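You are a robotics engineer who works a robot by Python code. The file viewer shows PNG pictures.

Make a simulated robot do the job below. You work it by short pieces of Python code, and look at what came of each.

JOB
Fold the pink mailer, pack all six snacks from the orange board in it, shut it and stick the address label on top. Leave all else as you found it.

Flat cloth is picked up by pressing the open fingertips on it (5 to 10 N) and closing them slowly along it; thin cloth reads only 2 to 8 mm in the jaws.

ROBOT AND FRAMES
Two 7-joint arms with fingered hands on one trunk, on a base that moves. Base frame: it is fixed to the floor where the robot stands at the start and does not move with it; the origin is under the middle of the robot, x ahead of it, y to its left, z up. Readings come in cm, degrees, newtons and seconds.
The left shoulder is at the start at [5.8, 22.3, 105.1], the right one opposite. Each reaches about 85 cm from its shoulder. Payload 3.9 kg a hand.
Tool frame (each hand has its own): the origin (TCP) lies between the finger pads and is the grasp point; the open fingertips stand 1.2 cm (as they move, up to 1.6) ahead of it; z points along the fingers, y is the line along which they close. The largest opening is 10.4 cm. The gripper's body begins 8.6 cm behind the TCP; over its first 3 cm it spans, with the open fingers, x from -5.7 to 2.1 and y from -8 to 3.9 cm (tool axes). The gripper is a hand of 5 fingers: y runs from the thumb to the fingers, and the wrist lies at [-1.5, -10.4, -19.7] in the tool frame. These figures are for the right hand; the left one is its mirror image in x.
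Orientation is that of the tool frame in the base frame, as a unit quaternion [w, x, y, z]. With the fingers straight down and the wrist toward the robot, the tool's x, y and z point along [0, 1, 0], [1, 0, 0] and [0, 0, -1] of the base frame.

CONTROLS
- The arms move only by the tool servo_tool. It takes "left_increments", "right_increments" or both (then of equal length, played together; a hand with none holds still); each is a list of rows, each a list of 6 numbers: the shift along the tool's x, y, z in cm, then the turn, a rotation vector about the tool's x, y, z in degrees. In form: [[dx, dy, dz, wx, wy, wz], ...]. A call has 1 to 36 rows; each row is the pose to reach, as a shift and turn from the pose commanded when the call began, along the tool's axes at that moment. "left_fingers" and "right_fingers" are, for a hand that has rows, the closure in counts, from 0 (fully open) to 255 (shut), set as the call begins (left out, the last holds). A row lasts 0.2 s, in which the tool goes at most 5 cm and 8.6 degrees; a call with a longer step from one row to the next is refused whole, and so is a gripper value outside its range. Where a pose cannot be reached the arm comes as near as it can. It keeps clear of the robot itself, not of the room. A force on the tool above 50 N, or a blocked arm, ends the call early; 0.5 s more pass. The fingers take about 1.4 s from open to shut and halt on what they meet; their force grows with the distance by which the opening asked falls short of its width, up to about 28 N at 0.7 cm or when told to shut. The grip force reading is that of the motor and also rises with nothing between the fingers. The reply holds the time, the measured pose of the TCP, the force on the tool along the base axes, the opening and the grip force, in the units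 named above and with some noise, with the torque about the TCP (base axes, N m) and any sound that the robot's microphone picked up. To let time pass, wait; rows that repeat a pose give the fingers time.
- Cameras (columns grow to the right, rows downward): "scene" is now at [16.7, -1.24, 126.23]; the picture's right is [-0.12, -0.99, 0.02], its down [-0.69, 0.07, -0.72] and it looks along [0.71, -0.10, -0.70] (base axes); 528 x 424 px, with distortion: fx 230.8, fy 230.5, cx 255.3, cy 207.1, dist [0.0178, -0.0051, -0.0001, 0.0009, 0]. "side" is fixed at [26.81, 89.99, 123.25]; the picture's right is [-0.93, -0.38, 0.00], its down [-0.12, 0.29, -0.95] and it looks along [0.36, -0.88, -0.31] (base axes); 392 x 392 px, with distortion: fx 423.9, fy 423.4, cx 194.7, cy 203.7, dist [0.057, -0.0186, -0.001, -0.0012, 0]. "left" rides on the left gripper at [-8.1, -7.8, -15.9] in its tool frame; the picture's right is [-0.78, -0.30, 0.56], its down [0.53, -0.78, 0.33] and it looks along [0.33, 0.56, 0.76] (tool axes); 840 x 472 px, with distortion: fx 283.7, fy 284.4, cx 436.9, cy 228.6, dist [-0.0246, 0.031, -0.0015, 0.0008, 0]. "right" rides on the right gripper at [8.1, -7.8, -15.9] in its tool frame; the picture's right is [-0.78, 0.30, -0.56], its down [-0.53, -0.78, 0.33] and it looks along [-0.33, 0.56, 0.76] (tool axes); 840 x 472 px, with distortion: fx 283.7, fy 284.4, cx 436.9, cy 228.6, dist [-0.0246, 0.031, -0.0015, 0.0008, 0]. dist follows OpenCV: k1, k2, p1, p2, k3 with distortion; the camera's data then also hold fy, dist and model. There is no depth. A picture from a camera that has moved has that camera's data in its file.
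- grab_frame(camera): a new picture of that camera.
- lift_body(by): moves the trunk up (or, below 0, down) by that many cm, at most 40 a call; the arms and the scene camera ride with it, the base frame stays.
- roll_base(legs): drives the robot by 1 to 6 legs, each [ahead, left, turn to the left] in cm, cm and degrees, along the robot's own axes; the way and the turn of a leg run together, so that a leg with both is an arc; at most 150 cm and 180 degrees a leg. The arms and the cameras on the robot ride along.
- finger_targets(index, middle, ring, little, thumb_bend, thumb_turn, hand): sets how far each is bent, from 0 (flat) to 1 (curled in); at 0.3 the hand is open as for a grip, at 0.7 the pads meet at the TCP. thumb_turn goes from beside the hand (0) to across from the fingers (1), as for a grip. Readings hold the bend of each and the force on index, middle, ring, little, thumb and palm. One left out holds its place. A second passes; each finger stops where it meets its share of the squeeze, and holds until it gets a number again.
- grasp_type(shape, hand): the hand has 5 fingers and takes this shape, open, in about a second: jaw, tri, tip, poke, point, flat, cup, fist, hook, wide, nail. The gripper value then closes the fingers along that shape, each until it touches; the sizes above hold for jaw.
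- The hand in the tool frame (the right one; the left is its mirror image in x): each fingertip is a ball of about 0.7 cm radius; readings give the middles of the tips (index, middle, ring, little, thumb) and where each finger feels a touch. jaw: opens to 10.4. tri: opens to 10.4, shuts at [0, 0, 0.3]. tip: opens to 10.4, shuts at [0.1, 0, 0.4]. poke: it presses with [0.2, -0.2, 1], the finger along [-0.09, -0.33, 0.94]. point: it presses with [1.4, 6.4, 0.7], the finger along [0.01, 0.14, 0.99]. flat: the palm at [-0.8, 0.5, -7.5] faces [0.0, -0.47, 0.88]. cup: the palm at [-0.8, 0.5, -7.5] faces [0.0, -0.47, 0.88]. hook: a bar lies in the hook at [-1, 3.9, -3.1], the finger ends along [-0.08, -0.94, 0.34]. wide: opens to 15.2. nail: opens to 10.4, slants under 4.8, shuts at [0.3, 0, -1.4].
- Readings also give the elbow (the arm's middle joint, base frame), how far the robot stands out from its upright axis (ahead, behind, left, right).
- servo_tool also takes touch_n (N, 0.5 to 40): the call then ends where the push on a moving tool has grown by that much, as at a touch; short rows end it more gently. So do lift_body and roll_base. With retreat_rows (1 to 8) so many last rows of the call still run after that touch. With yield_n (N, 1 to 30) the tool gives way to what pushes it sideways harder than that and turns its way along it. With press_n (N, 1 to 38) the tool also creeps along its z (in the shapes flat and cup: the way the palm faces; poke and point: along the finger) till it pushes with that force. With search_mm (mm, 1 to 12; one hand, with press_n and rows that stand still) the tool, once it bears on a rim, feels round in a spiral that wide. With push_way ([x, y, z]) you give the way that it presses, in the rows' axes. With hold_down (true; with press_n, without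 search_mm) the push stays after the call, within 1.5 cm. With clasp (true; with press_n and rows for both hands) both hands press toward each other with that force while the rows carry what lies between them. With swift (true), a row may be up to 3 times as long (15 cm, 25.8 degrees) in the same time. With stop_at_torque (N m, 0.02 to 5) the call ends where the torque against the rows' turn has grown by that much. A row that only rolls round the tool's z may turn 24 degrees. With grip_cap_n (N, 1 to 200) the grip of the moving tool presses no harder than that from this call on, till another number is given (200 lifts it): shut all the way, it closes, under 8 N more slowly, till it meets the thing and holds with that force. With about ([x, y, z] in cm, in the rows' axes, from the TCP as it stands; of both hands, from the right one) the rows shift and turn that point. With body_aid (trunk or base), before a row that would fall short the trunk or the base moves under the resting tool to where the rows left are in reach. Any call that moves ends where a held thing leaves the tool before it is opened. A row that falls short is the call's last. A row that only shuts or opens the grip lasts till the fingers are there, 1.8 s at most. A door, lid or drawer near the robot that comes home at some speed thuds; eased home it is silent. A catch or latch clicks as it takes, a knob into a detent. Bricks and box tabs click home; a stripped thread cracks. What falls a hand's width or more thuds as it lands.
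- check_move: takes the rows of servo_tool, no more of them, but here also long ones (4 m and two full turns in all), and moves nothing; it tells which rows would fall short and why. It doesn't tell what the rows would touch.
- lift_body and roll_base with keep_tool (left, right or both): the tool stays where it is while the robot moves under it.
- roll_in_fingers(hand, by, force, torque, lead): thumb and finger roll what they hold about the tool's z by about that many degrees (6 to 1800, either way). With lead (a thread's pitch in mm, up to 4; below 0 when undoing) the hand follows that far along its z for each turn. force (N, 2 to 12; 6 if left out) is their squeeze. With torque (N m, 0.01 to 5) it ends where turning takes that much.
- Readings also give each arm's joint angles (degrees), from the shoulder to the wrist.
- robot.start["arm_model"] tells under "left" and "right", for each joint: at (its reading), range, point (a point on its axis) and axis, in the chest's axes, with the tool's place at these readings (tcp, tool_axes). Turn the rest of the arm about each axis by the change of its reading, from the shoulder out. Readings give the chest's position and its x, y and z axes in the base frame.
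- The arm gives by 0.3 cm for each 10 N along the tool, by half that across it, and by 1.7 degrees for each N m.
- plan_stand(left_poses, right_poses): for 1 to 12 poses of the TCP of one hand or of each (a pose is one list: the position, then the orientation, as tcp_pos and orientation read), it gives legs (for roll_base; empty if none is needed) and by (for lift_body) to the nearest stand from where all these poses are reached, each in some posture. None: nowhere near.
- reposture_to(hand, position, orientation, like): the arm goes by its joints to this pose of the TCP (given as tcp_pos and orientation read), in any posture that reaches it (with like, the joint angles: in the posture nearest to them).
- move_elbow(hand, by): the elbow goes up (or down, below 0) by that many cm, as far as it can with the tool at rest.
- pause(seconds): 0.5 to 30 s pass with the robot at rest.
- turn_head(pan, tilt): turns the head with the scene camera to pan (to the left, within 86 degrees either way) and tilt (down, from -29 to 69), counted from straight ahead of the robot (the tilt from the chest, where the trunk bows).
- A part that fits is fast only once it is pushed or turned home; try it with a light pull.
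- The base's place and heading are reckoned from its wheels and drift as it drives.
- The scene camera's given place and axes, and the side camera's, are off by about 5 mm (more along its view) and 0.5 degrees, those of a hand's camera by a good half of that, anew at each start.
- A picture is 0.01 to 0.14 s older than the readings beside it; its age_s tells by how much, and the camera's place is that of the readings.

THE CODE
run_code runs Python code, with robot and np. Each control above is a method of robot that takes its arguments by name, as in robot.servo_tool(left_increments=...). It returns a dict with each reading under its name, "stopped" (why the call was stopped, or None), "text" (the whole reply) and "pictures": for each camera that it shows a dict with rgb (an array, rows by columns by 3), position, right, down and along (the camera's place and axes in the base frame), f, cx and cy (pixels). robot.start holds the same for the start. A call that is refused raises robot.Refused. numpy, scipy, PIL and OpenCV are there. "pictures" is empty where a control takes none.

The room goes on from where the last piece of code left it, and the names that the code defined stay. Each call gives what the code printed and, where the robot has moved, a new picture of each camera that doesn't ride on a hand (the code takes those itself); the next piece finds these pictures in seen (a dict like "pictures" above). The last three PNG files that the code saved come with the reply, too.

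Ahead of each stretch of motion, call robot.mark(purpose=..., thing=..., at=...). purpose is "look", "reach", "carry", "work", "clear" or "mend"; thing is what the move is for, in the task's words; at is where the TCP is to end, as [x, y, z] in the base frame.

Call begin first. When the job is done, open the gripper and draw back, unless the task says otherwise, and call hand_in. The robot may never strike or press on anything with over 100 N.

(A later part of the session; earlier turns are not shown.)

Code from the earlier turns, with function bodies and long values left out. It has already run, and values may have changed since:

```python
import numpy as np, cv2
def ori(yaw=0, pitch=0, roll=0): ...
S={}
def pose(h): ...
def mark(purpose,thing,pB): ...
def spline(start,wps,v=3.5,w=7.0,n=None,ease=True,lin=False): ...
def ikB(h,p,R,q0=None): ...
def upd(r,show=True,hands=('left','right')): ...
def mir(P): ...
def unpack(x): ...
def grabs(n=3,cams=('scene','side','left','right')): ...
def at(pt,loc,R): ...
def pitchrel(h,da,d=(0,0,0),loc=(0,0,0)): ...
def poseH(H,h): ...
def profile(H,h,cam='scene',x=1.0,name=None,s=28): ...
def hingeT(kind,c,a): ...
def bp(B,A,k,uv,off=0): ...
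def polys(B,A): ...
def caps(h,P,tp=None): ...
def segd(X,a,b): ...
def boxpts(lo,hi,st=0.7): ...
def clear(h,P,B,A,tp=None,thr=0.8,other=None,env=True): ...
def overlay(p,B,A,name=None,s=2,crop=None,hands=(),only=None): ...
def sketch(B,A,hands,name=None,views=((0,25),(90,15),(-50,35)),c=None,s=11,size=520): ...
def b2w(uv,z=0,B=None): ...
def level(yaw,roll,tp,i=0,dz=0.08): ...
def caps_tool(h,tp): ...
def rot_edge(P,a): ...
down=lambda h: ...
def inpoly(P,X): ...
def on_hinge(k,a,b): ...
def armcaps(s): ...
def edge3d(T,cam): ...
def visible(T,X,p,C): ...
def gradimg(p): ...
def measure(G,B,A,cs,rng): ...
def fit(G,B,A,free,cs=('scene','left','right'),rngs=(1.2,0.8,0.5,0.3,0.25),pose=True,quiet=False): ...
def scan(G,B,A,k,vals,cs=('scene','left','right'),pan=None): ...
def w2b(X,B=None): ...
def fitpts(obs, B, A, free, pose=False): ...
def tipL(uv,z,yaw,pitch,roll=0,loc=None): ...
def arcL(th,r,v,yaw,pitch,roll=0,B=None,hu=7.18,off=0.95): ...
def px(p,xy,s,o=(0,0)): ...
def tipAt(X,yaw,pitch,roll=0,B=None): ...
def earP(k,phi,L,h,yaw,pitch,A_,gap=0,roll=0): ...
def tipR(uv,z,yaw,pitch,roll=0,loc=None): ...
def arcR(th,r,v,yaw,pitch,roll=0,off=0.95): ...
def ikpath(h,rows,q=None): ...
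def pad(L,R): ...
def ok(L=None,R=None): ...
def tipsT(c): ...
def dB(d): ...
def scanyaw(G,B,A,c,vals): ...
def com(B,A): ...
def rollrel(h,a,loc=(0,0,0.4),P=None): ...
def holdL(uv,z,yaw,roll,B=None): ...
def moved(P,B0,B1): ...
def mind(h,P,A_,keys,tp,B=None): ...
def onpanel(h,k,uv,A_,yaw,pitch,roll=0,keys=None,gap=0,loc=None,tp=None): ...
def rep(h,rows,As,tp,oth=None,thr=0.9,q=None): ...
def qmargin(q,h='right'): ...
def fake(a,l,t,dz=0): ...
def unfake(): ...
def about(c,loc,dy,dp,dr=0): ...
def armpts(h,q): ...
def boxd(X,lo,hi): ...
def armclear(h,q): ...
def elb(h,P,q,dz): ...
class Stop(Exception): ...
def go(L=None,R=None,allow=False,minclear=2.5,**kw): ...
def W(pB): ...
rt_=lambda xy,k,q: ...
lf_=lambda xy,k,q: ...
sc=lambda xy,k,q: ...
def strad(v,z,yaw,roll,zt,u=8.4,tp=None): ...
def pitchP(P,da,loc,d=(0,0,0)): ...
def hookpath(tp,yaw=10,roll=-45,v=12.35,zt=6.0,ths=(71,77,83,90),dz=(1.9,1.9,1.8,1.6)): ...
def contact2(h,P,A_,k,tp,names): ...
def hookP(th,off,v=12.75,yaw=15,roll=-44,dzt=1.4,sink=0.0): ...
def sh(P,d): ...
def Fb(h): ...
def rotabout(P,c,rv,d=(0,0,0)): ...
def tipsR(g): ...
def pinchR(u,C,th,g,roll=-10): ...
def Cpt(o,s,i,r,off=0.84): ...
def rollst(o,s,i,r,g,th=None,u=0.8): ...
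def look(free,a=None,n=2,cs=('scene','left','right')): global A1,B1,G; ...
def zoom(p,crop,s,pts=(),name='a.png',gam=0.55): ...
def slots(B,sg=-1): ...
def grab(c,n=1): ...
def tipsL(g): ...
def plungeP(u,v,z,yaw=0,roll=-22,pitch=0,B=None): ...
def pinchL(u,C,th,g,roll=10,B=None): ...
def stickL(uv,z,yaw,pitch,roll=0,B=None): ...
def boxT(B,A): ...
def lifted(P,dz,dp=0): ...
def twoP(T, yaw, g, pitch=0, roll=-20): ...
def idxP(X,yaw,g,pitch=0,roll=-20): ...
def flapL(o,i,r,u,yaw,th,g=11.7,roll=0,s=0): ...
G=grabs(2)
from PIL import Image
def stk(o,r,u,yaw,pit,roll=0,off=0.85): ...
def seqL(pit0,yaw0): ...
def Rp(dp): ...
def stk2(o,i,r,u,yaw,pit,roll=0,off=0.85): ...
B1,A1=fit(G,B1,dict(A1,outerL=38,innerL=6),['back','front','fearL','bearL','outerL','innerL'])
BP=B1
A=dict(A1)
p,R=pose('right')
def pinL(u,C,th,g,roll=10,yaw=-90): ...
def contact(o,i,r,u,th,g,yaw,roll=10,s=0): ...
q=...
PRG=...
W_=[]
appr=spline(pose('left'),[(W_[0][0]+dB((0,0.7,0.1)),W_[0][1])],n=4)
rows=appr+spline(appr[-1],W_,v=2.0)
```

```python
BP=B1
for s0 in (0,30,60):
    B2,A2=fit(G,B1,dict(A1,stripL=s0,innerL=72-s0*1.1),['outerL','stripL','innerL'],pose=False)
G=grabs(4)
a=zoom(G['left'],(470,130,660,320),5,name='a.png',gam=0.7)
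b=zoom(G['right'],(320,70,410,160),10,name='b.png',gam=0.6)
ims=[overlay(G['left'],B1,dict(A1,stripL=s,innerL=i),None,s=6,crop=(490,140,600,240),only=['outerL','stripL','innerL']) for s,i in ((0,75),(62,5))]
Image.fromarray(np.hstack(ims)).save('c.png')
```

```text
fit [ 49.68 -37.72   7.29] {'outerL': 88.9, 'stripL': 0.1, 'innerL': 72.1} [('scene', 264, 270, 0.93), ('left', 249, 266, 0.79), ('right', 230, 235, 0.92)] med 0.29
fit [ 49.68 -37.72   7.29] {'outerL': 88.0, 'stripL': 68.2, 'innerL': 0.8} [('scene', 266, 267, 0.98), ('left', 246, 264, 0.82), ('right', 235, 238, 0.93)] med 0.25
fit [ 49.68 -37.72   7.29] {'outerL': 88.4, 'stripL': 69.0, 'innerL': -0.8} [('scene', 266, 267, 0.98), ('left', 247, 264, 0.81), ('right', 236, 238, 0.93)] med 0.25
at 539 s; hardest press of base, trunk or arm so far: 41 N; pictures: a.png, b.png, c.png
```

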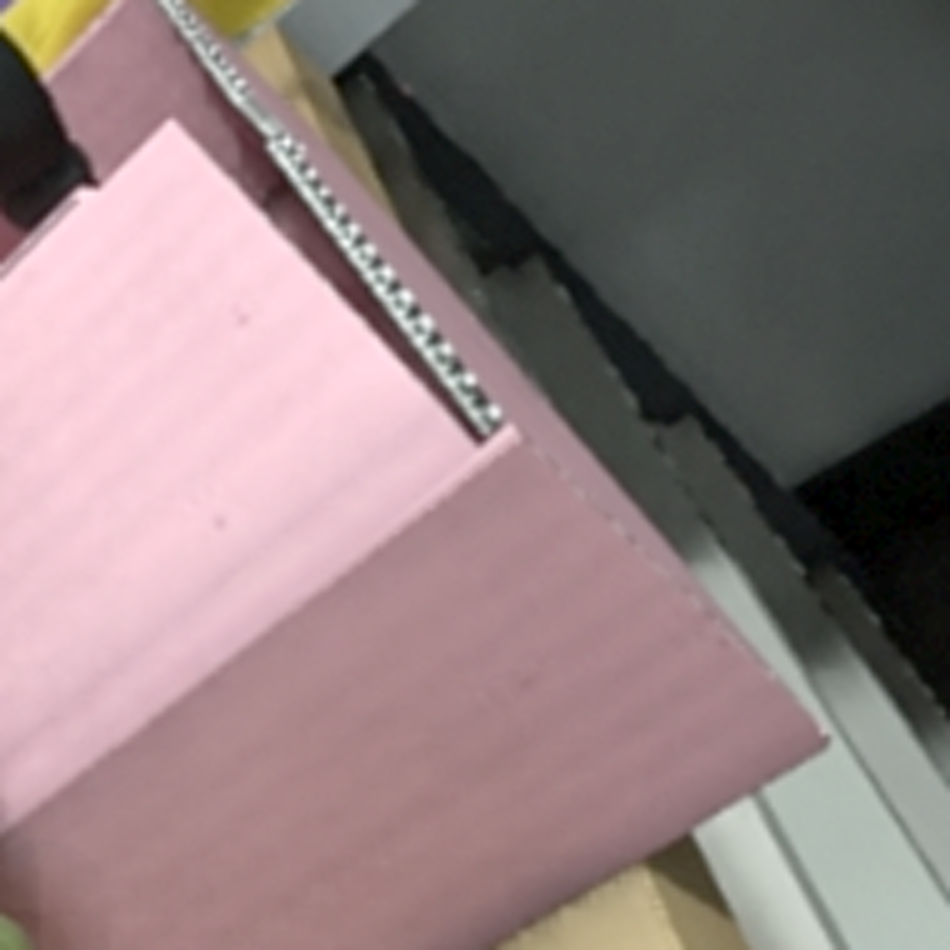

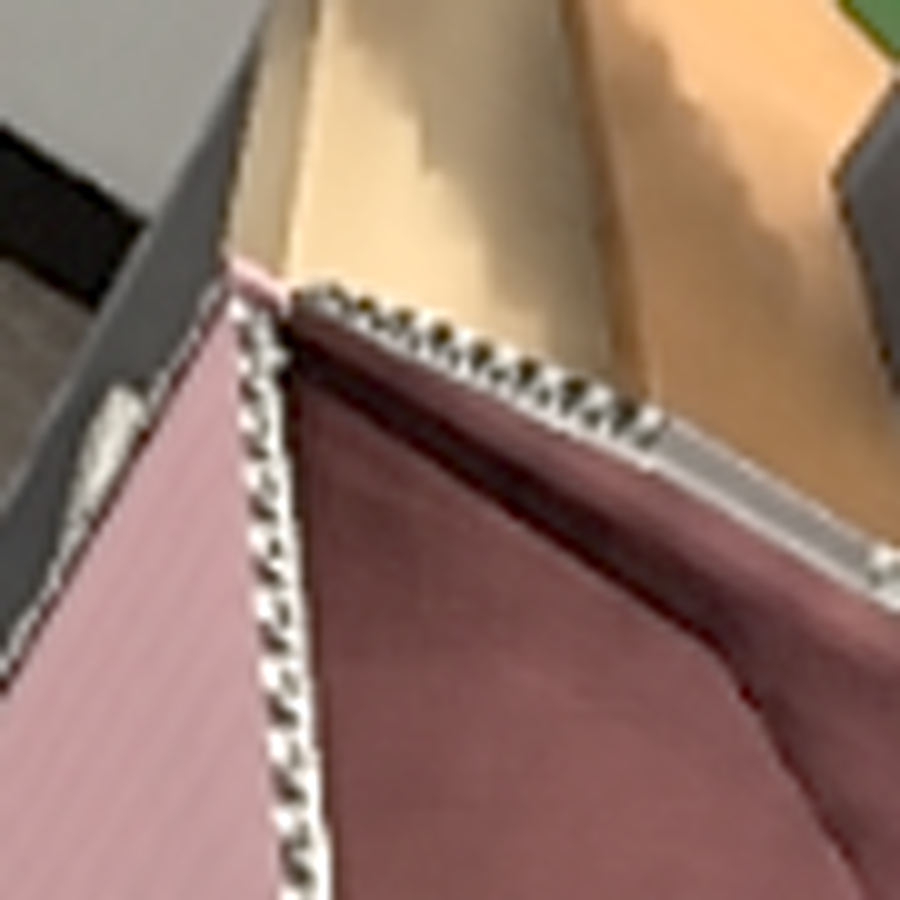

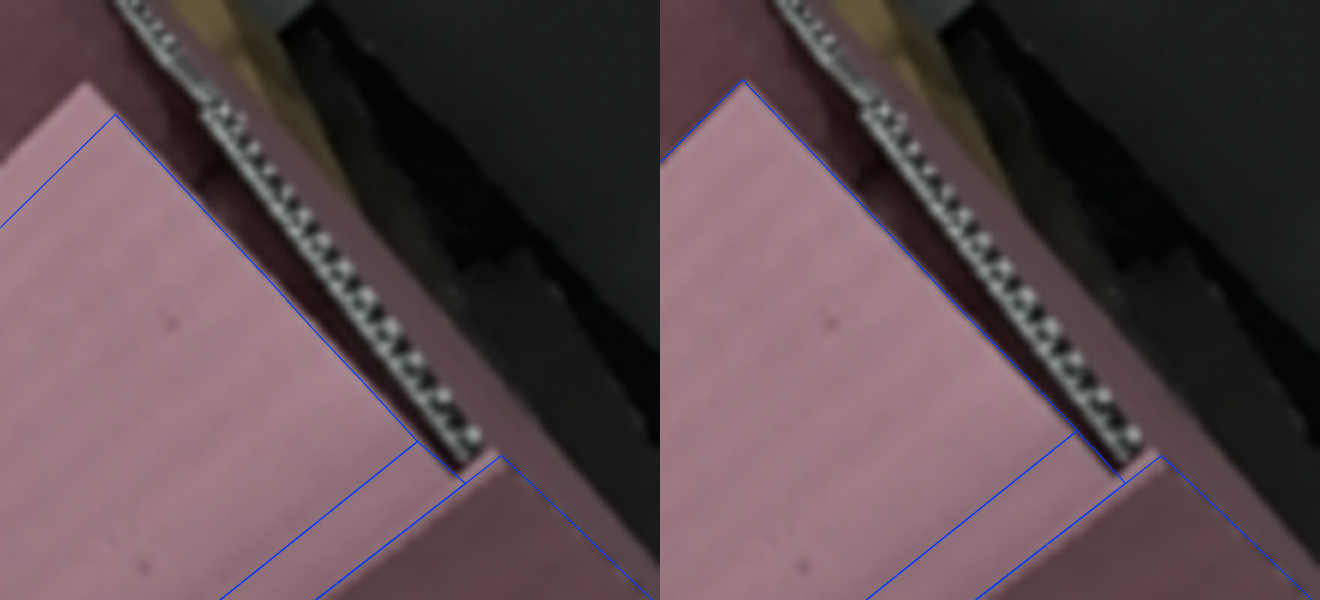

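```python
A=dict(A1,outerL=88.5,stripL=68,innerL=0)
def rollL(o,s,i,r,g,th=None,u=1.0,vt=12.15):
    C=Cpt(o,s,i,r)
    if th is None: th=np.degrees(np.arccos(min(1,(C[0]+vt)/g)))
    return pinL(u,C,th,g),dict(A,outerL=o,stripL=s,innerL=i),g,th
print(S['left_fingertips'])
st=[rollL(90,80,0,4.15,6.55,29),rollL(90,92,0,4.05,6.55),rollL(90,98,5,3.95,6.55),rollL(90,100,13,3.85,6.55)]
for P,a,g,th in st: print(round(th),w2b(tipsL(g)@P[1].T+P[0])[[0,4]].round(2).tolist(),clear('left',P,BP,a,tp=tipsL(g),thr=0.8,other=caps('right',pose('right'))))
go(L=[x[0] for x in st],allow=True)
look(['back','front','outerL','stripL','innerL'],dict(A,outerL=90,stripL=100,innerL=10))
overlay(G['right'],B1,A1,'a.png',s=3,crop=(260,0,600,280));zoom(G['left'],(400,100,700,400),3,name='b.png',gam=0.7)
```

```text
[[0.13, 3.29, 0.44], [0.96, -0.32, -4.71], [2.49, -0.71, -5.5], [3.61, -0.83, -6.2], [0.04, -3.27, 0.33]]
29 [[1.0, 6.67, 8.31], [1.54, 12.42, 5.22]] {'innerL:index2': -0.12, 'outerL:thumb2': 0.08, 'bearL:thumb2': 0.34}
31 [[1.0, 6.52, 7.31], [1.57, 12.18, 4.05]] {'outerL:thumb2': -0.18, 'innerL:index2': -0.12, 'bearL:thumb2': 0.1}
32 [[1.0, 6.57, 6.47], [1.59, 12.18, 3.14]] {'outerL:thumb2': -0.18, 'innerL:index2': -0.12, 'bearL:thumb2': 0.1}
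34 [[1.0, 6.74, 5.79], [1.63, 12.18, 2.2]] {'outerL:thumb2': -0.18, 'innerL:index2': -0.1, 'bearL:thumb2': 0.12, 'stripL:middle2': 0.69, 'outerL:middle2': 0.77}
t 540.5 stopped: None
   left_touch : [[-0.13, 2.88, 0.7], None, None, None, [0.05, -2.51, 0.63]]
   right_still pressing with : 12
   right_touch : [None, None, None, None, [0.62, -6.44, 0.84]]
   hardest press of base, trunk or arm so far : 41 N
   stops so far : 1
  left B [ 49.75 -27.92   4.42] ypr [-82.73  33.69  10.16] F [-0.28  1.5   5.2 ] gap 4.96 ff [3.7, 0.0, 0.0, 0.0, 5.0, 0.1] q [ 66.  40. -79.  88. 128. -23. -74.]
  right B [ 49.76 -37.96   3.34] ypr [74.47 22.96 -0.19] F [ 0.79  0.34 11.4 ] gap 5.26 ff [0.0, 0.0, 0.0, 0.0, 11.7, 0.1] q [ 72.  29. -76.  60. 131. -59. -78.]
  elbow left [29.45 15.66 19.79] (3.9, 'disp')
fit [ 49.68 -37.59   7.16] {'back': 88.7, 'front': 91.7, 'outerL': 91.7, 'stripL': 108.8, 'innerL': -2.2} [('scene', 268, 268, 0.96), ('left', 256, 270, 0.84), ('right', 153, 155, 0.89)] med 0.23
L [[1.01, 6.66, 5.82], [1.58, 11.85, 2.5]] [3.7, 0.0, 0.0, 0.0, 5.0, 0.1] [-0.09  1.52  5.2 ]
R [[-0.09, 0.95, 3.42], [1.53, 0.39, 3.42], [-2.16, -5.03, 0.99]] [0.0, 0.0, 0.0, 0.0, 11.7, 0.1] [ 0.83  0.23 11.4 ] [[0.62, 1.11, 0.38], [-1.09, 1.21, 0.43], [-2.79, 1.23, 0.02], [-4.28, 2.28, -1.24], [0.23, -5.65, 0.16]]
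at 541 s; hardest press of base, trunk or arm so far: 41 N; pictures: scene, side, a.png, b.png
```

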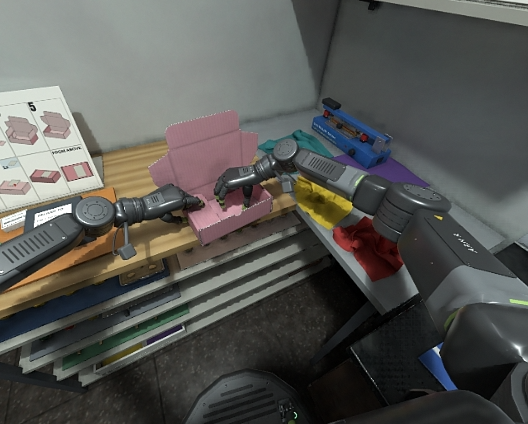

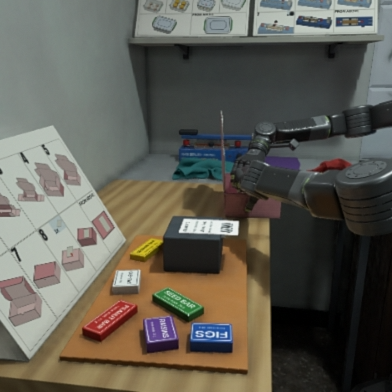

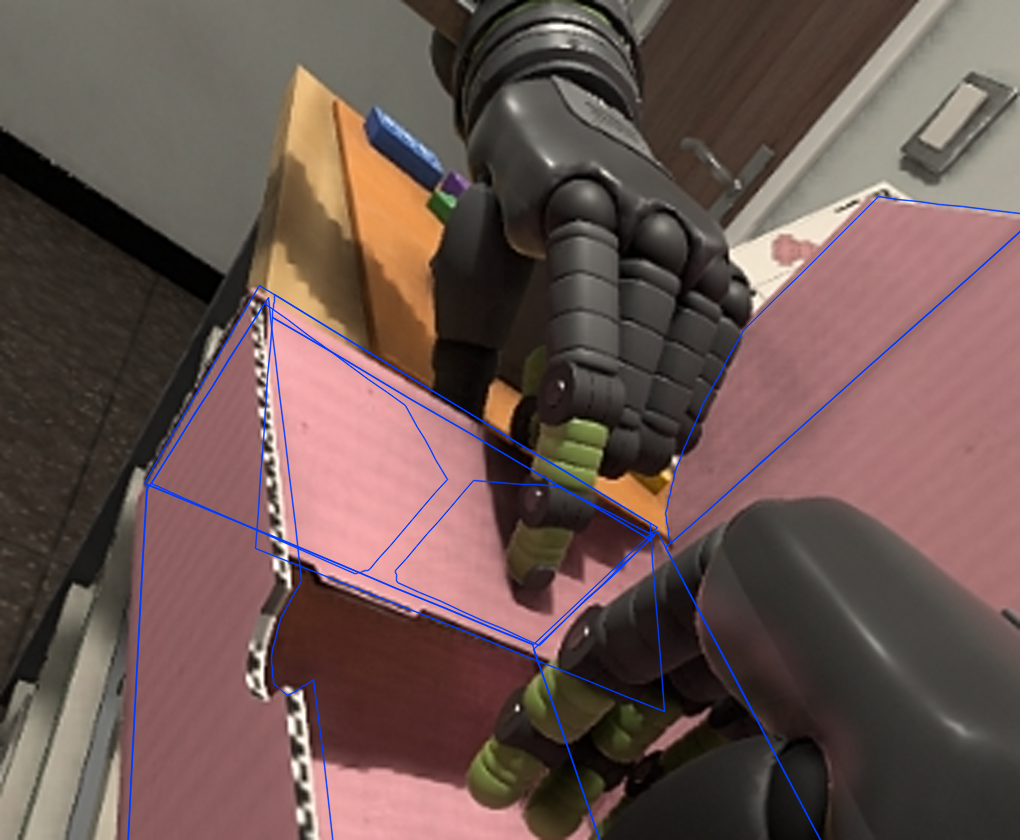

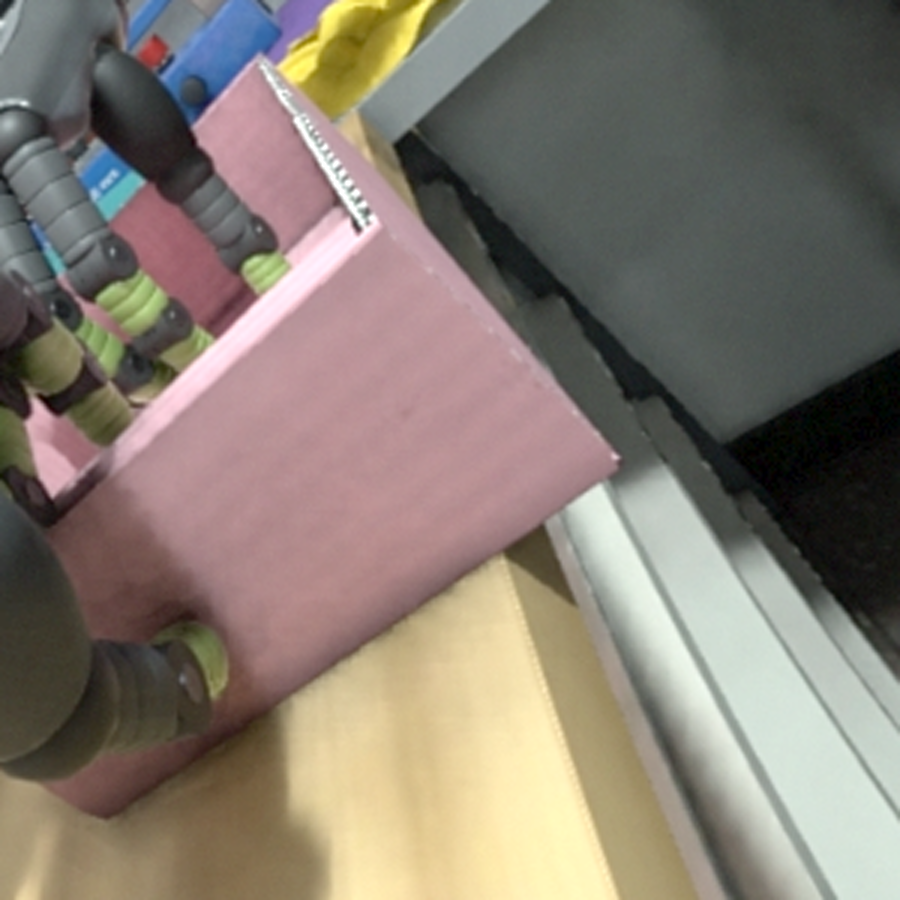

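```python
BP=B1; A=dict(A1)
st=[rollL(91,107,14,3.8,5.6,vt=12.0),rollL(91,105,27,3.6,5.2,vt=12.0)]
for P,a,g,th in st: print(round(th),w2b(tipsL(g)@P[1].T+P[0])[[0,4]].round(2).tolist(),clear('left',P,BP,a,tp=tipsL(g),thr=0.8))
go(L=[x[0] for x in st],lf=165,grip_cap_n=12,allow=True)
look(['outerL','stripL','innerL'],dict(A,outerL=91,stripL=105,innerL=25))
overlay(G['right'],B1,A1,'a.png',s=3,crop=(260,0,600,280));zoom(G['left'],(400,100,700,400),3,name='b.png',gam=0.7);print(S['left_fingertips'])
```

```text
23 [[1.0, 6.85, 5.12], [1.37, 12.02, 3.0]] {'outerL:thumb2': -0.28, 'innerL:index2': -0.1, 'bearL:thumb2': -0.05}
26 [[1.0, 7.31, 4.61], [1.38, 12.02, 2.45]] {'outerL:thumb2': -0.31, 'innerL:index2': -0.12, 'bearL:thumb2': -0.06, 'stripL:middle2': 0.48, 'outerL:middle2': 0.58, 'innerL:middle2': 0.76}
Traceback (most recent call last):
  File "code202", line 4, in <module>
    go(L=[x[0] for x in st],lf=165,grip_cap_n=12,allow=True)
    ~~^^^^^^^^^^^^^^^^^^^^^^^^^^^^^^^^^^^^^^^^^^^^^^^^^^^^^^
  File "code106", line 8, in go
    r=run(L=L,R=R,**kw)
  File "code11", line 46, in run
    r=robot.servo_tool(**kw);upd(r,show);return r
Refused: row 1 steps farther than a row can; nothing moved
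at 541 s; hardest press of base, trunk or arm so far: 41 N; pictures: scene, side
```

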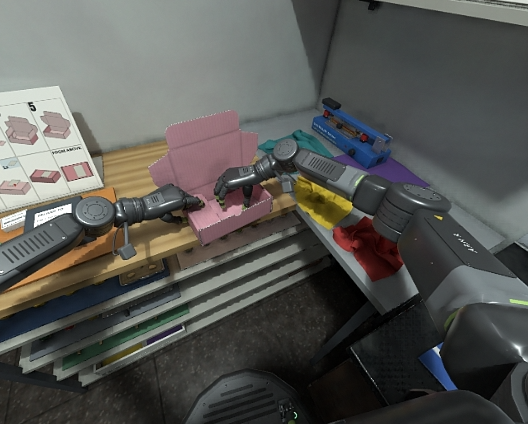

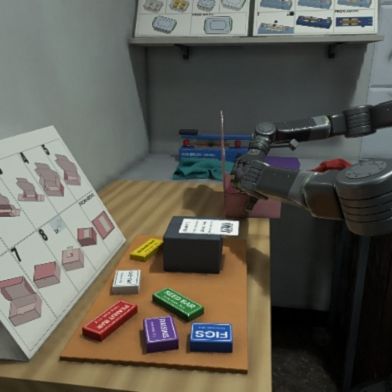

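```python
st=[rollL(91,107,14,3.8,5.8,th=29),rollL(91,105,27,3.6,5.2,vt=12.0)]
go(L=[x[0] for x in st],lf=165,grip_cap_n=12,allow=True)
look(['outerL','stripL','innerL'],dict(A,outerL=91,stripL=105,innerL=25))
overlay(G['right'],B1,A1,'a.png',s=3,crop=(260,0,600,280));zoom(G['left'],(400,100,700,400),3,name='b.png',gam=0.7);print(S['left_fingertips'])
```

```text
t 541.5 stopped: None
   left_touch : [[0.02, 2.43, 0.67], [0.8, -0.06, -2.92], None, None, [-0.01, -2.08, 0.63]]
   right_still pressing with : 12
   right_touch : [None, None, None, None, [0.59, -6.36, 0.76]]
   hardest press of base, trunk or arm so far : 41 N
   stops so far : 1
  left B [ 49.54 -27.77   3.94] ypr [-82.7   26.1    9.98] F [1.47 0.19 4.5 ] gap 4.08 ff [3.5, 2.6, 0.1, 0.1, 2.4, 0.0] q [ 78.  40. -93.  89. 123. -19. -61.]
  right B [ 49.77 -37.98   3.34] ypr [74.49 22.96 -0.08] F [-0.92 -0.   11.9 ] gap 5.28 ff [0.0, 0.0, 0.0, 0.1, 12.3, 0.1] q [ 72.  29. -76.  60. 131. -59. -78.]
  elbow left [31.51 15.17 24.45] (6.3, 'disp')
fit [ 49.69 -37.6    7.07] {'outerL': 90.4, 'stripL': 117.5, 'innerL': 7.3} [('scene', 245, 247, 0.97), ('left', 226, 244, 0.8), ('right', 147, 150, 0.85)] med 0.23
L [[0.98, 7.11, 4.77], [1.26, 12.05, 2.5]] [3.5, 2.6, 0.1, 0.1, 2.4, 0.0] [1.49 0.   4.5 ]
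R [[-0.09, 0.93, 3.42], [1.54, 0.37, 3.42], [-2.15, -5.05, 0.99]] [0.0, 0.0, 0.0, 0.1, 12.3, 0.1] [-0.91  0.11 11.9 ] [[0.62, 1.11, 0.38], [-1.09, 1.21, 0.43], [-2.79, 1.23, 0.02], [-4.28, 2.28, -1.24], [0.23, -5.65, 0.16]]
[[0.05, 2.75, 0.42], [0.9, -0.36, -5.43], [2.51, -0.56, -6.03], [3.6, -0.66, -6.59], [-0.04, -2.69, 0.3]]
at 541 s; hardest press of base, trunk or arm so far: 41 N; pictures: scene, side, a.png, b.png
```

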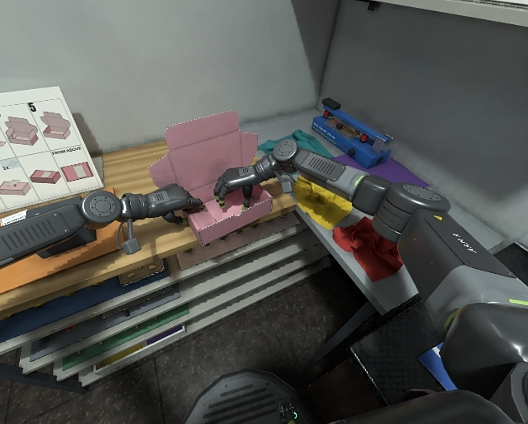

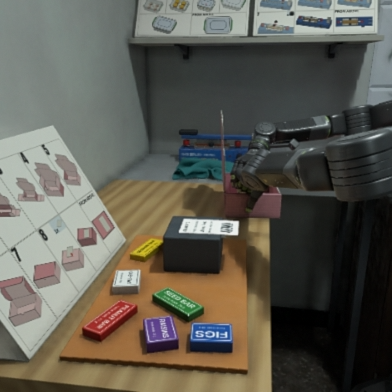

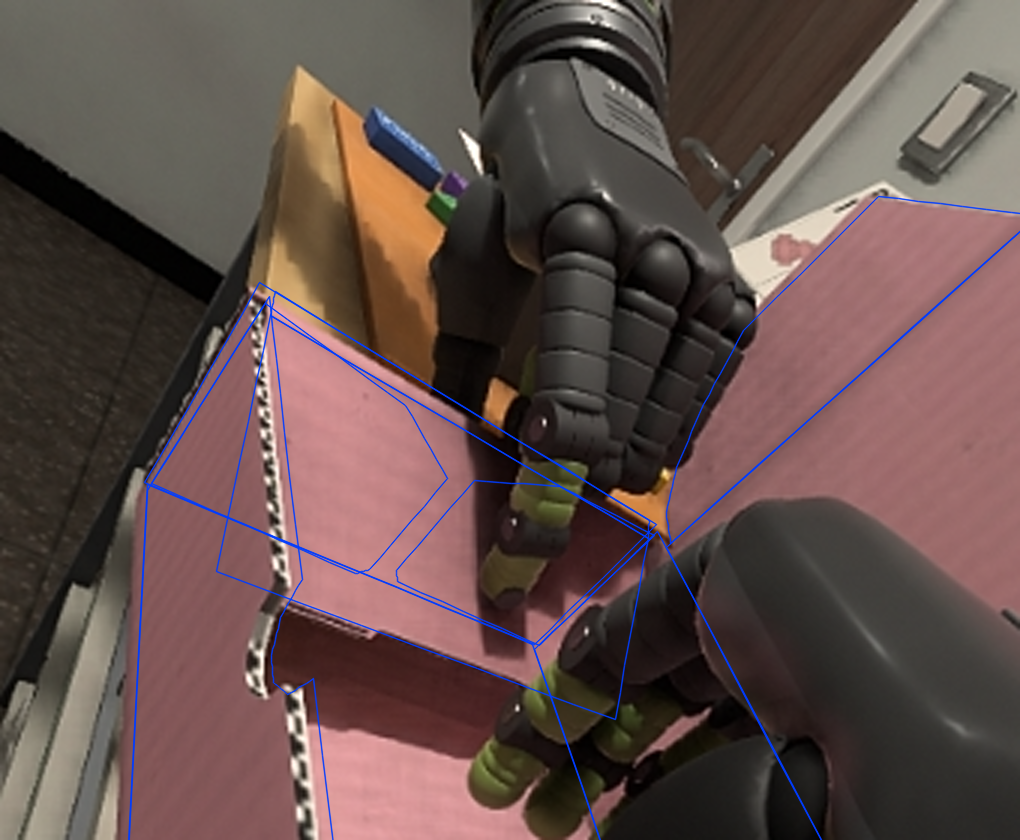

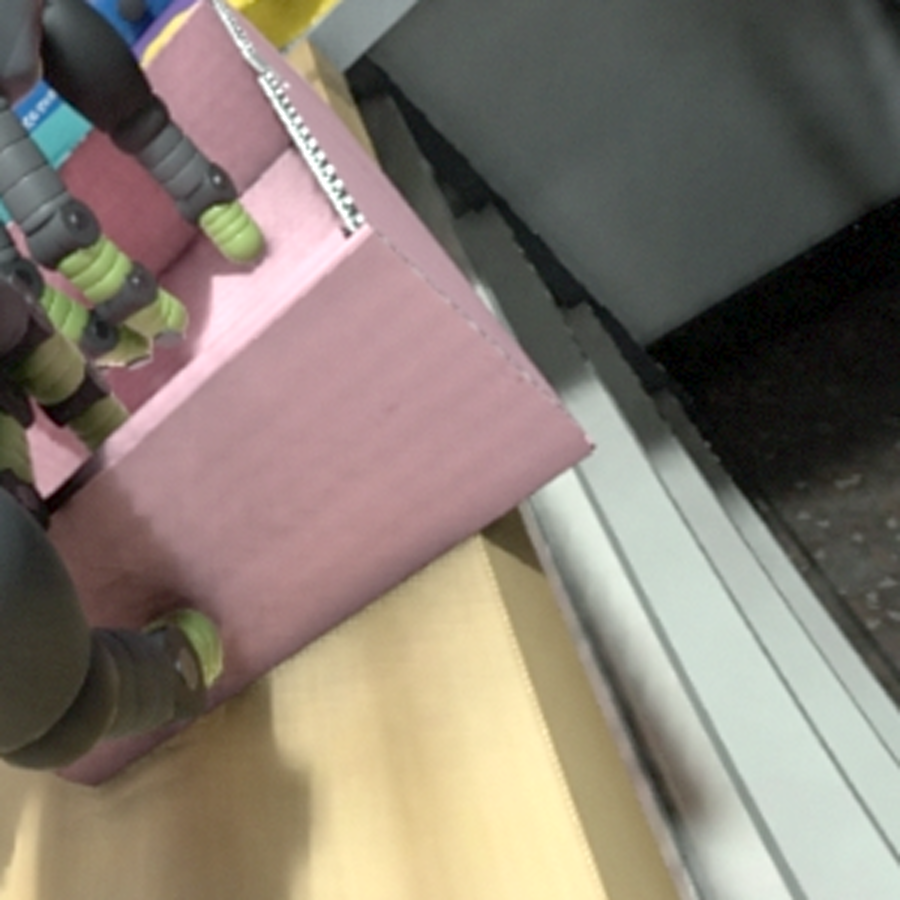

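```python
BP=B1; A=dict(A1)
def pinC(v,z,th,g,u=1.0): return pinL(u,(-v,z),th,g)
st=[(pinC(7.55,4.55,20,4.8),4.8),(pinC(8.15,4.15,13,4.1),4.1)]
for P,g in st: print(w2b(tipsL(g)@P[1].T+P[0])[[0,4]].round(2).tolist(),P[0][2],(P[0]+P[1]@[0.8,-0.06,-2.92])[2])
go(L=[x[0] for x in st],lf=196,grip_cap_n=14,allow=True)
look(['outerL','stripL','innerL'],dict(A,outerL=91,stripL=105,innerL=42))
overlay(G['right'],B1,A1,'a.png',s=4,crop=(300,60,540,280));zoom(G['left'],(400,100,700,400),3,name='b.png',gam=0.7);print(S['left_fingertips'])
```

```text
[[1.0, 7.55, 4.55], [1.28, 12.08, 2.98]] 4.156958544589337 6.977884050315977
[[1.0, 8.15, 4.15], [1.15, 12.16, 3.29]] 4.127339063465824 7.054901799839642
t 542.4 stopped: None
   left_touch : [[-0.1, 2.13, 0.64], None, None, None, [-0.14, -1.39, 0.35]]
   right_still pressing with : 12
   right_touch : [None, None, None, None, [0.61, -6.31, 0.94]]
   hardest press of base, trunk or arm so far : 41 N
   stops so far : 1
  left B [ 49.26 -27.52   3.91] ypr [-83.07  12.91   9.86] F [ 1.3  -2.44  1.4 ] gap 3.51 ff [3.4, 0.1, 0.0, 0.0, 0.6, 0.0] q [  96.   34. -115.   90.  113.  -17.  -37.]
  right B [ 49.8  -38.01   3.36] ypr [74.27 23.09 -0.03] F [-0.25  1.18 12.6 ] gap 5.17 ff [0.0, 0.0, 0.0, 0.1, 12.9, 0.1] q [ 72.  29. -76.  60. 131. -59. -79.]
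  elbow left [33.65 11.81 32.93] (11.1, 'disp')
fit [ 49.71 -37.78   7.31] {'outerL': 86.3, 'stripL': 126.5, 'innerL': 11.2} [('scene', 246, 246, 0.98), ('left', 227, 236, 0.85), ('right', 141, 150, 0.81)] med 0.26
L [[0.78, 7.71, 4.1], [0.92, 12.21, 3.21]] [3.4, 0.1, 0.0, 0.0, 0.6, 0.0] [ 0.99 -2.58  1.4 ]
R [[-0.06, 1.08, 3.45], [1.56, 0.51, 3.44], [-2.12, -4.78, 0.95]] [0.0, 0.0, 0.0, 0.1, 12.9, 0.1] [-0.1  1.2 12.6] [[0.62, 1.11, 0.38], [-1.09, 1.21, 0.43], [-2.79, 1.23, 0.02], [-4.28, 2.28, -1.24], [0.23, -5.57, 0.25]]
[[-0.02, 2.5, 0.37], [0.92, -0.39, -5.36], [2.47, -0.54, -6.05], [3.6, -0.66, -6.59], [-0.07, -2.08, 0.24]]
at 543 s; hardest press of base, trunk or arm so far: 41 N; pictures: scene, side, a.png, b.png
```

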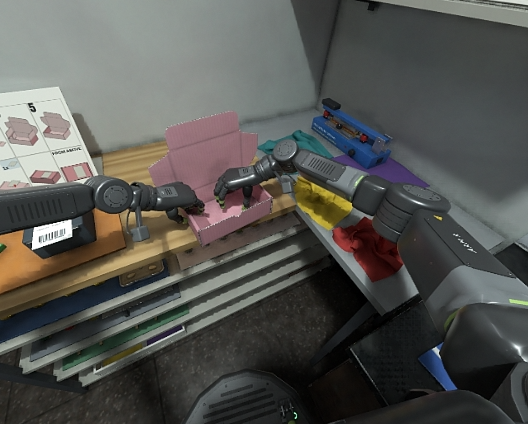

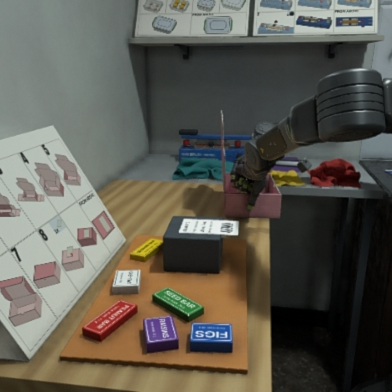

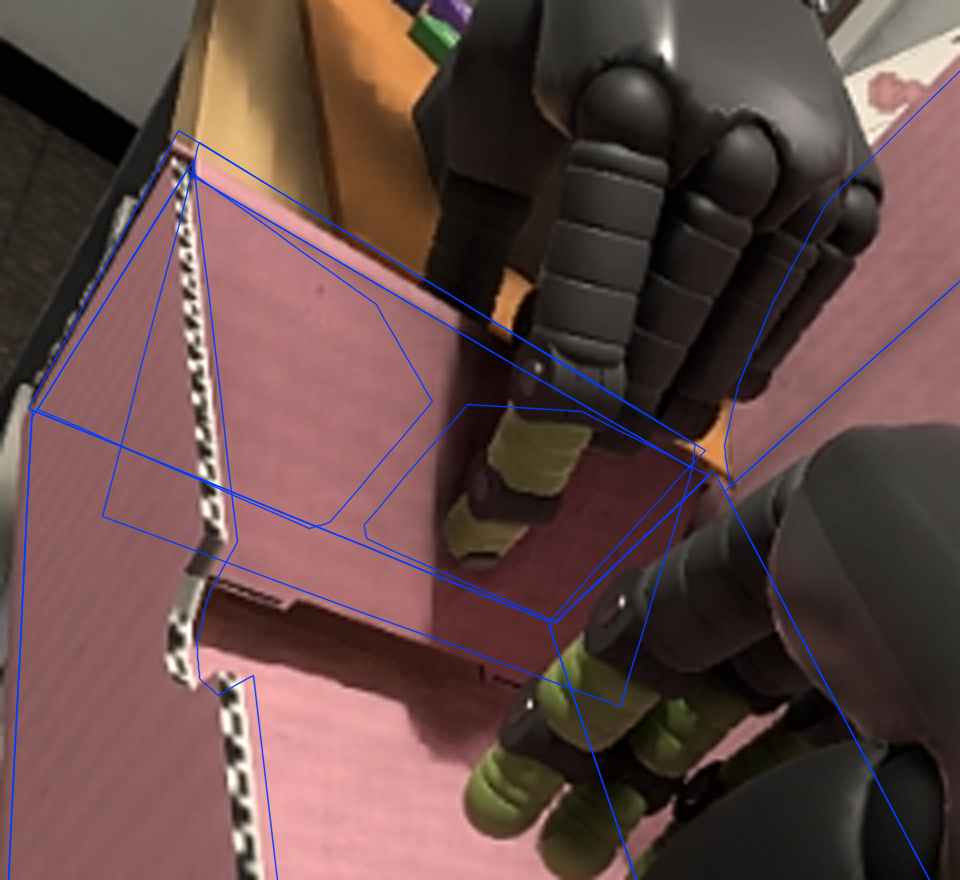

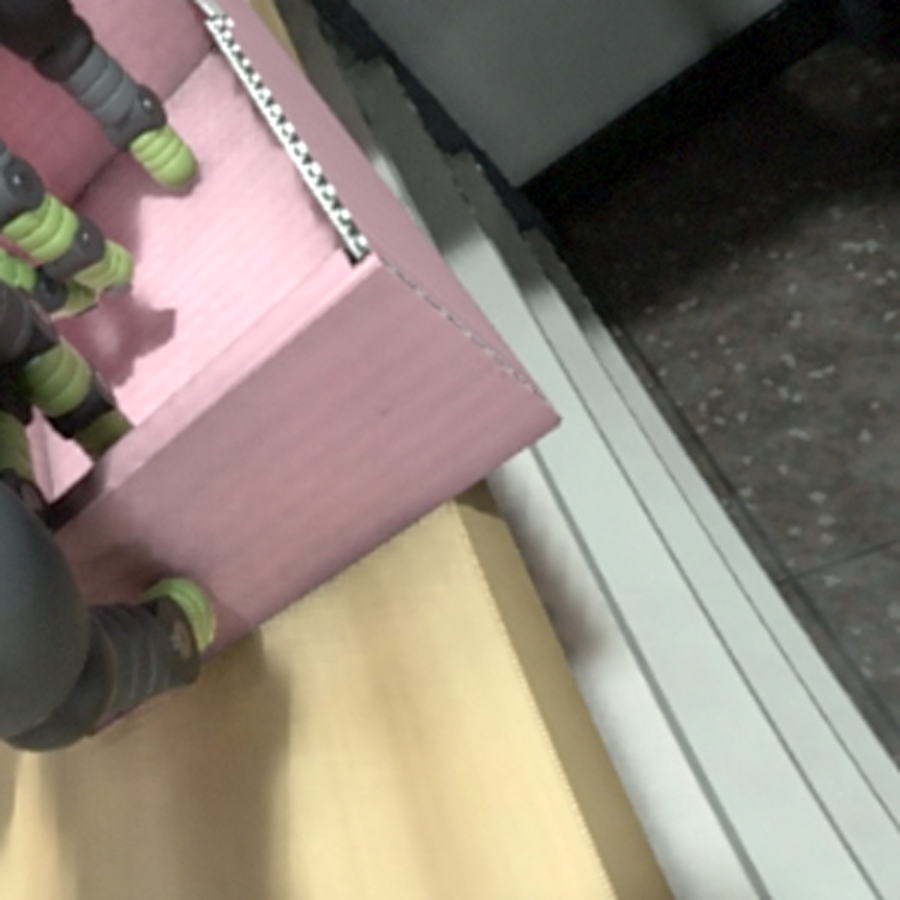

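```python
p,R=pose('left');print(w2b(p))
def tcpL(v,z,th,u=1.0,roll=10): return (b2w((u,v),z),ori(-90+BP[2],th,roll))
rows=[tcpL(10.3,4.05,9.5),tcpL(10.5,4.15,7),tcpL(10.55,4.2,6)]
go(L=rows,lf=232,grip_cap_n=14,allow=True)
look(['outerL','stripL','innerL'],dict(A,outerL=90,stripL=110,innerL=45))
overlay(G['right'],B1,A1,'a.png',s=4,crop=(300,60,540,280));zoom(G['left'],(400,100,700,400),3,name='b.png',gam=0.7);zoom(G['right'],(300,60,540,280),4,name='c.png');print(S['left_fingertips'])
```

```text
[ 0.81 10.06  3.91]
t 543.9 stopped: None
   left_touch : [[-0.08, 1.07, 0.4], None, None, None, [-0.12, -0.78, 0.21]]
   right_still pressing with : 12
   right_touch : [None, None, None, None, [0.58, -6.33, 0.76]]
   hardest press of base, trunk or arm so far : 41 N
   stops so far : 1
  left B [ 49.42 -26.83   4.11] ypr [-83.22   5.49  10.37] F [-0.28 -1.27  0.6 ] gap 2.23 ff [4.2, 0.0, 0.1, 0.1, 3.1, 0.1] q [ 103.   29. -122.   90.  110.  -20.  -27.]
  right B [ 49.81 -37.96   3.36] ypr [74.36 22.96 -0.17] F [-0.14  0.75 12.  ] gap 5.22 ff [0.0, 0.1, 0.1, 0.0, 12.0, 0.0] q [ 72.  29. -76.  60. 131. -59. -78.]
  elbow left [33.83  9.62 35.99] (13.6, 'disp')
fit [ 49.75 -37.61   7.18] {'outerL': 89.8, 'stripL': 103.8, 'innerL': 57.1} [('scene', 253, 254, 0.98), ('left', 214, 234, 0.75), ('right', 164, 164, 0.88)] med 0.3
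L [[0.93, 9.18, 3.91], [0.9, 12.16, 3.77]] [4.2, 0.0, 0.1, 0.1, 3.1, 0.1] [-0.43 -1.23  0.6 ]
R [[-0.11, 0.97, 3.44], [1.51, 0.41, 3.44], [-2.15, -4.91, 0.99]] [0.0, 0.1, 0.1, 0.0, 12.0, 0.0] [-0.05  0.76 12.  ] [[0.62, 1.11, 0.38], [-1.09, 1.21, 0.43], [-2.79, 1.23, 0.02], [-4.28, 2.28, -1.24], [0.23, -5.56, 0.22]]
[[-0.11, 1.53, 0.33], [0.91, -0.34, -5.63], [2.54, -0.44, -6.3], [3.65, -0.6, -7.09], [-0.18, -1.45, 0.17]]
at 544 s; hardest press of base, trunk or arm so far: 41 N; pictures: scene, side, a.png, b.png, c.png
```

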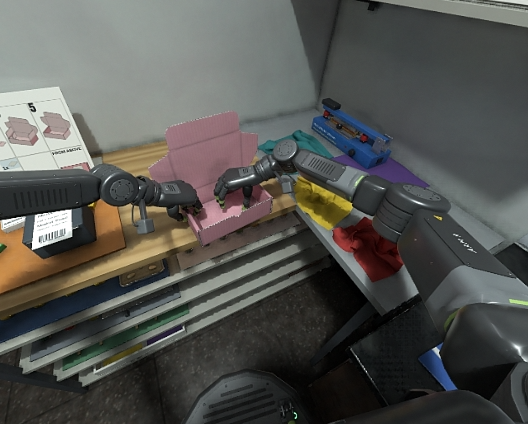

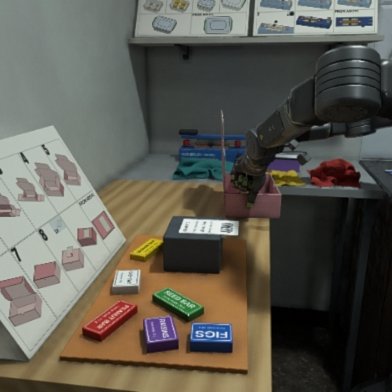

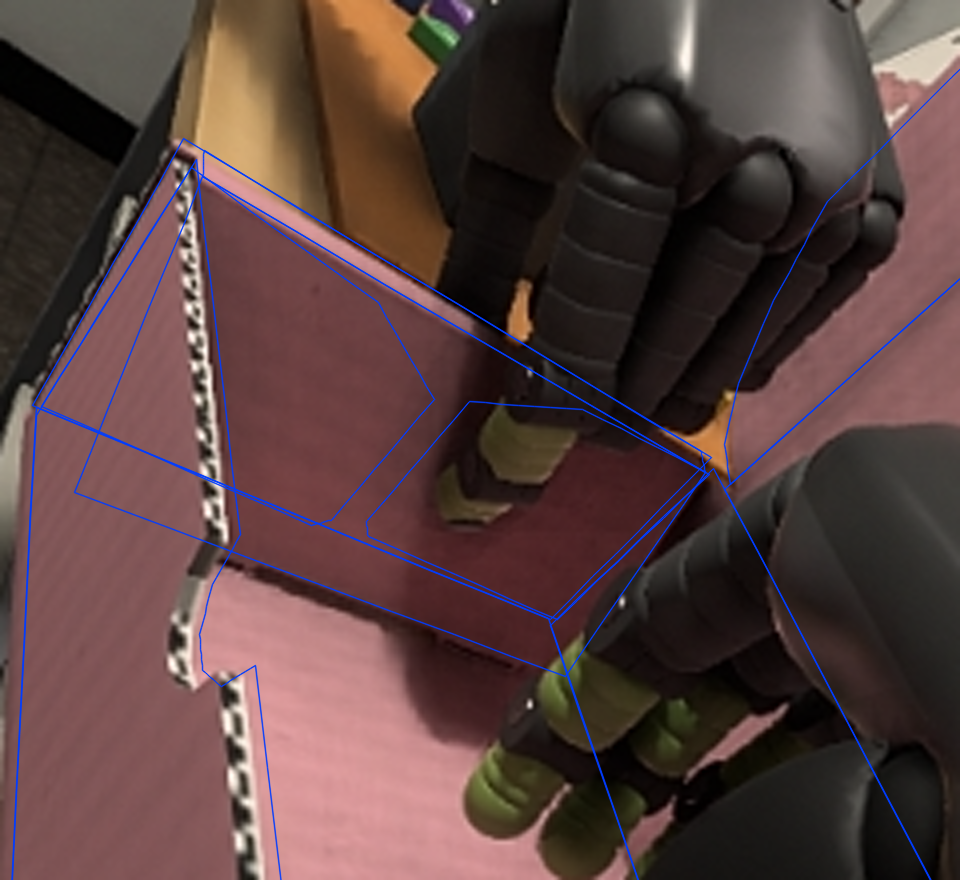

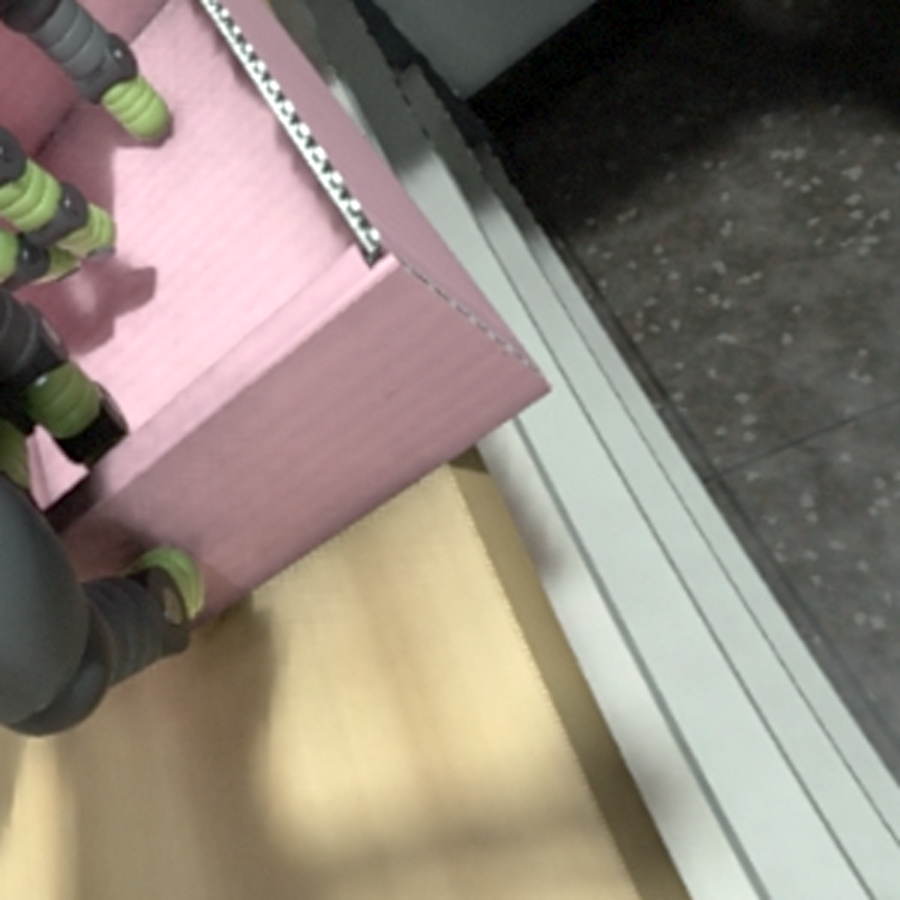

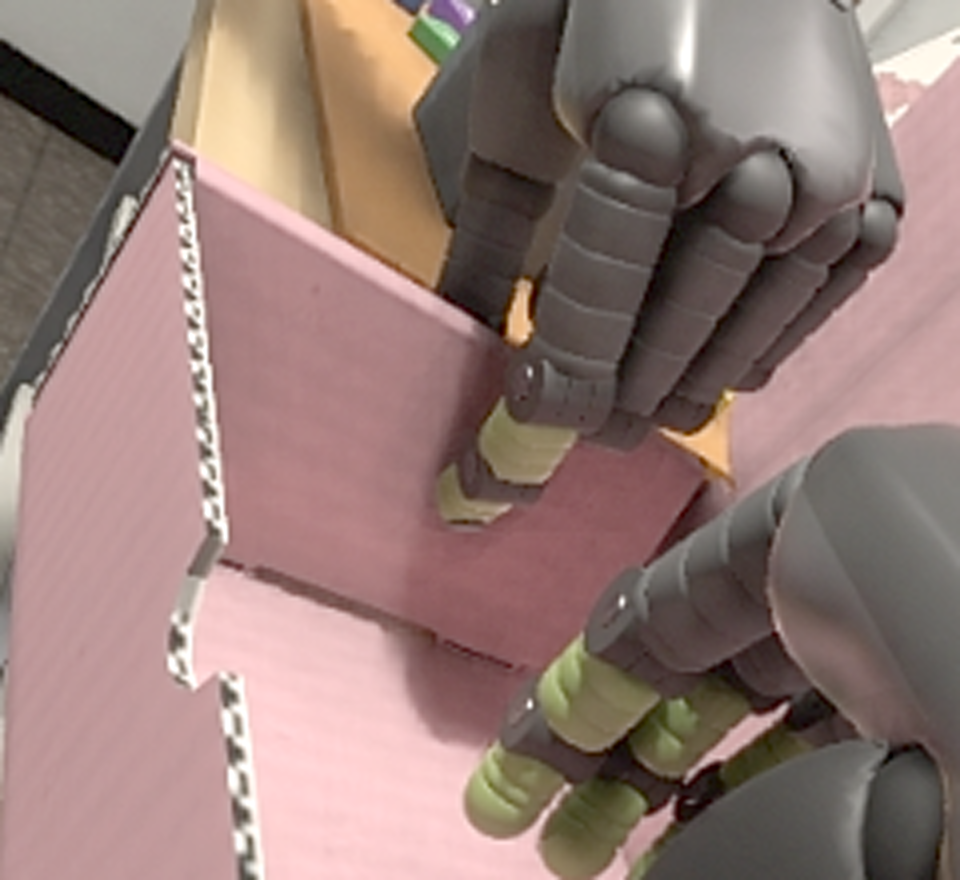

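```python
rows=[tcpL(10.75,4.15,4.5),tcpL(10.95,4.1,3),tcpL(11.0,4.1,3)]
r=go(L=rows,lf=255,grip_cap_n=22,allow=True);print(r['text'][:600])
look(['outerL','stripL','innerL'],dict(A,outerL=90,stripL=90,innerL=88))
overlay(G['right'],B1,A1,'a.png',s=4,crop=(300,60,540,280));zoom(G['left'],(400,100,700,400),3,name='b.png',gam=0.7);zoom(G['right'],(300,60,540,280),4,name='c.png');print(S['left_fingertips'])
```

```text
t 545.0 stopped: None
   left_touch : [[-0.08, 1.08, 0.43], None, None, None, [-0.14, -0.7, 0.21]]
   right_still pressing with : 12
   right_touch : [None, None, None, None, [0.6, -6.38, 0.86]]
   hardest press of base, trunk or arm so far : 41 N
   stops so far : 1
  left B [ 49.36 -26.83   4.1 ] ypr [-82.76   3.2    9.69] F [ 0.07 -3.39  0.  ] gap 1.71 ff [17.4, 0.1, 0.1, 0.0, 14.2, 0.1] q [ 105.   28. -124.   90.  109.  -22.  -24.]
  right B [ 49.79 -37.99   3.36] ypr [74.25 22.96 -0.15] F [-1.46  0.32 12.3 ] gap 5.17 ff [0.0, 0.0, 0.0, 0.0, 12.6, 0.0] q [ 72.  29. -76.  60. 131. -58. -78.]
  elbow left [33.94  8.54 37.15] (14.5, 'disp')
time: 545.0
left_tcp_pos: [53.98, -15.56, 88.3]
left_orientation: [0.013, 0.982, 0.168, 0.088]
left_force: [0.8, -3.3, 0.0]
left_moment: [-0.09, -0.06, -0.02]
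left_finger_gap: 1.71
left_grip_force: 22.1
left_shape: tip
left_bend: [0.64, 1.0, 1.0, 1.0, 0.65, 1.0]
left_finger forces: [17.4, 0.1, 0.1, 0.0, 14.2, 0.1]
left_fingertips: [[0.11, 1.57, 0.34], [0.96, -0.21, -5.88], [2.5, -0.54, -6.45], [3.65, -0.6, -7.09], [-0.11, -1.25, 0.24]]
left_touch: [[-0.08, 1.08, 0.43], -, -, -, [-0.14, -0.7, 0.21]]
left_joint angles: [105.1, 27.6, -123.9, 89.6, 109.1, -21.5, -23.9]
left_elbow: [31.3, 15.66, 12
fit [ 49.72 -37.71   7.23] {'outerL': 87.3, 'stripL': 83.9, 'innerL': 72.0} [('scene', 246, 251, 0.96), ('left', 207, 209, 0.88), ('right', 154, 163, 0.82)] med 0.27
L [[1.15, 9.25, 3.87], [0.95, 12.07, 3.78]] [17.4, 0.1, 0.1, 0.0, 14.2, 0.1] [-0.35 -3.38  0.  ]
R [[-0.08, 1.03, 3.44], [1.53, 0.47, 3.44], [-2.1, -4.92, 0.94]] [0.0, 0.0, 0.0, 0.0, 12.6, 0.0] [-1.41  0.5  12.3 ] [[0.62, 1.11, 0.38], [-1.09, 1.21, 0.43], [-2.79, 1.23, 0.02], [-4.28, 2.28, -1.24], [0.16, -5.64, 0.24]]
[[0.11, 1.57, 0.34], [0.96, -0.21, -5.88], [2.5, -0.54, -6.45], [3.65, -0.6, -7.09], [-0.11, -1.25, 0.24]]
at 545 s; hardest press of base, trunk or arm so far: 41 N; pictures: scene, side, a.png, b.png, c.png
```

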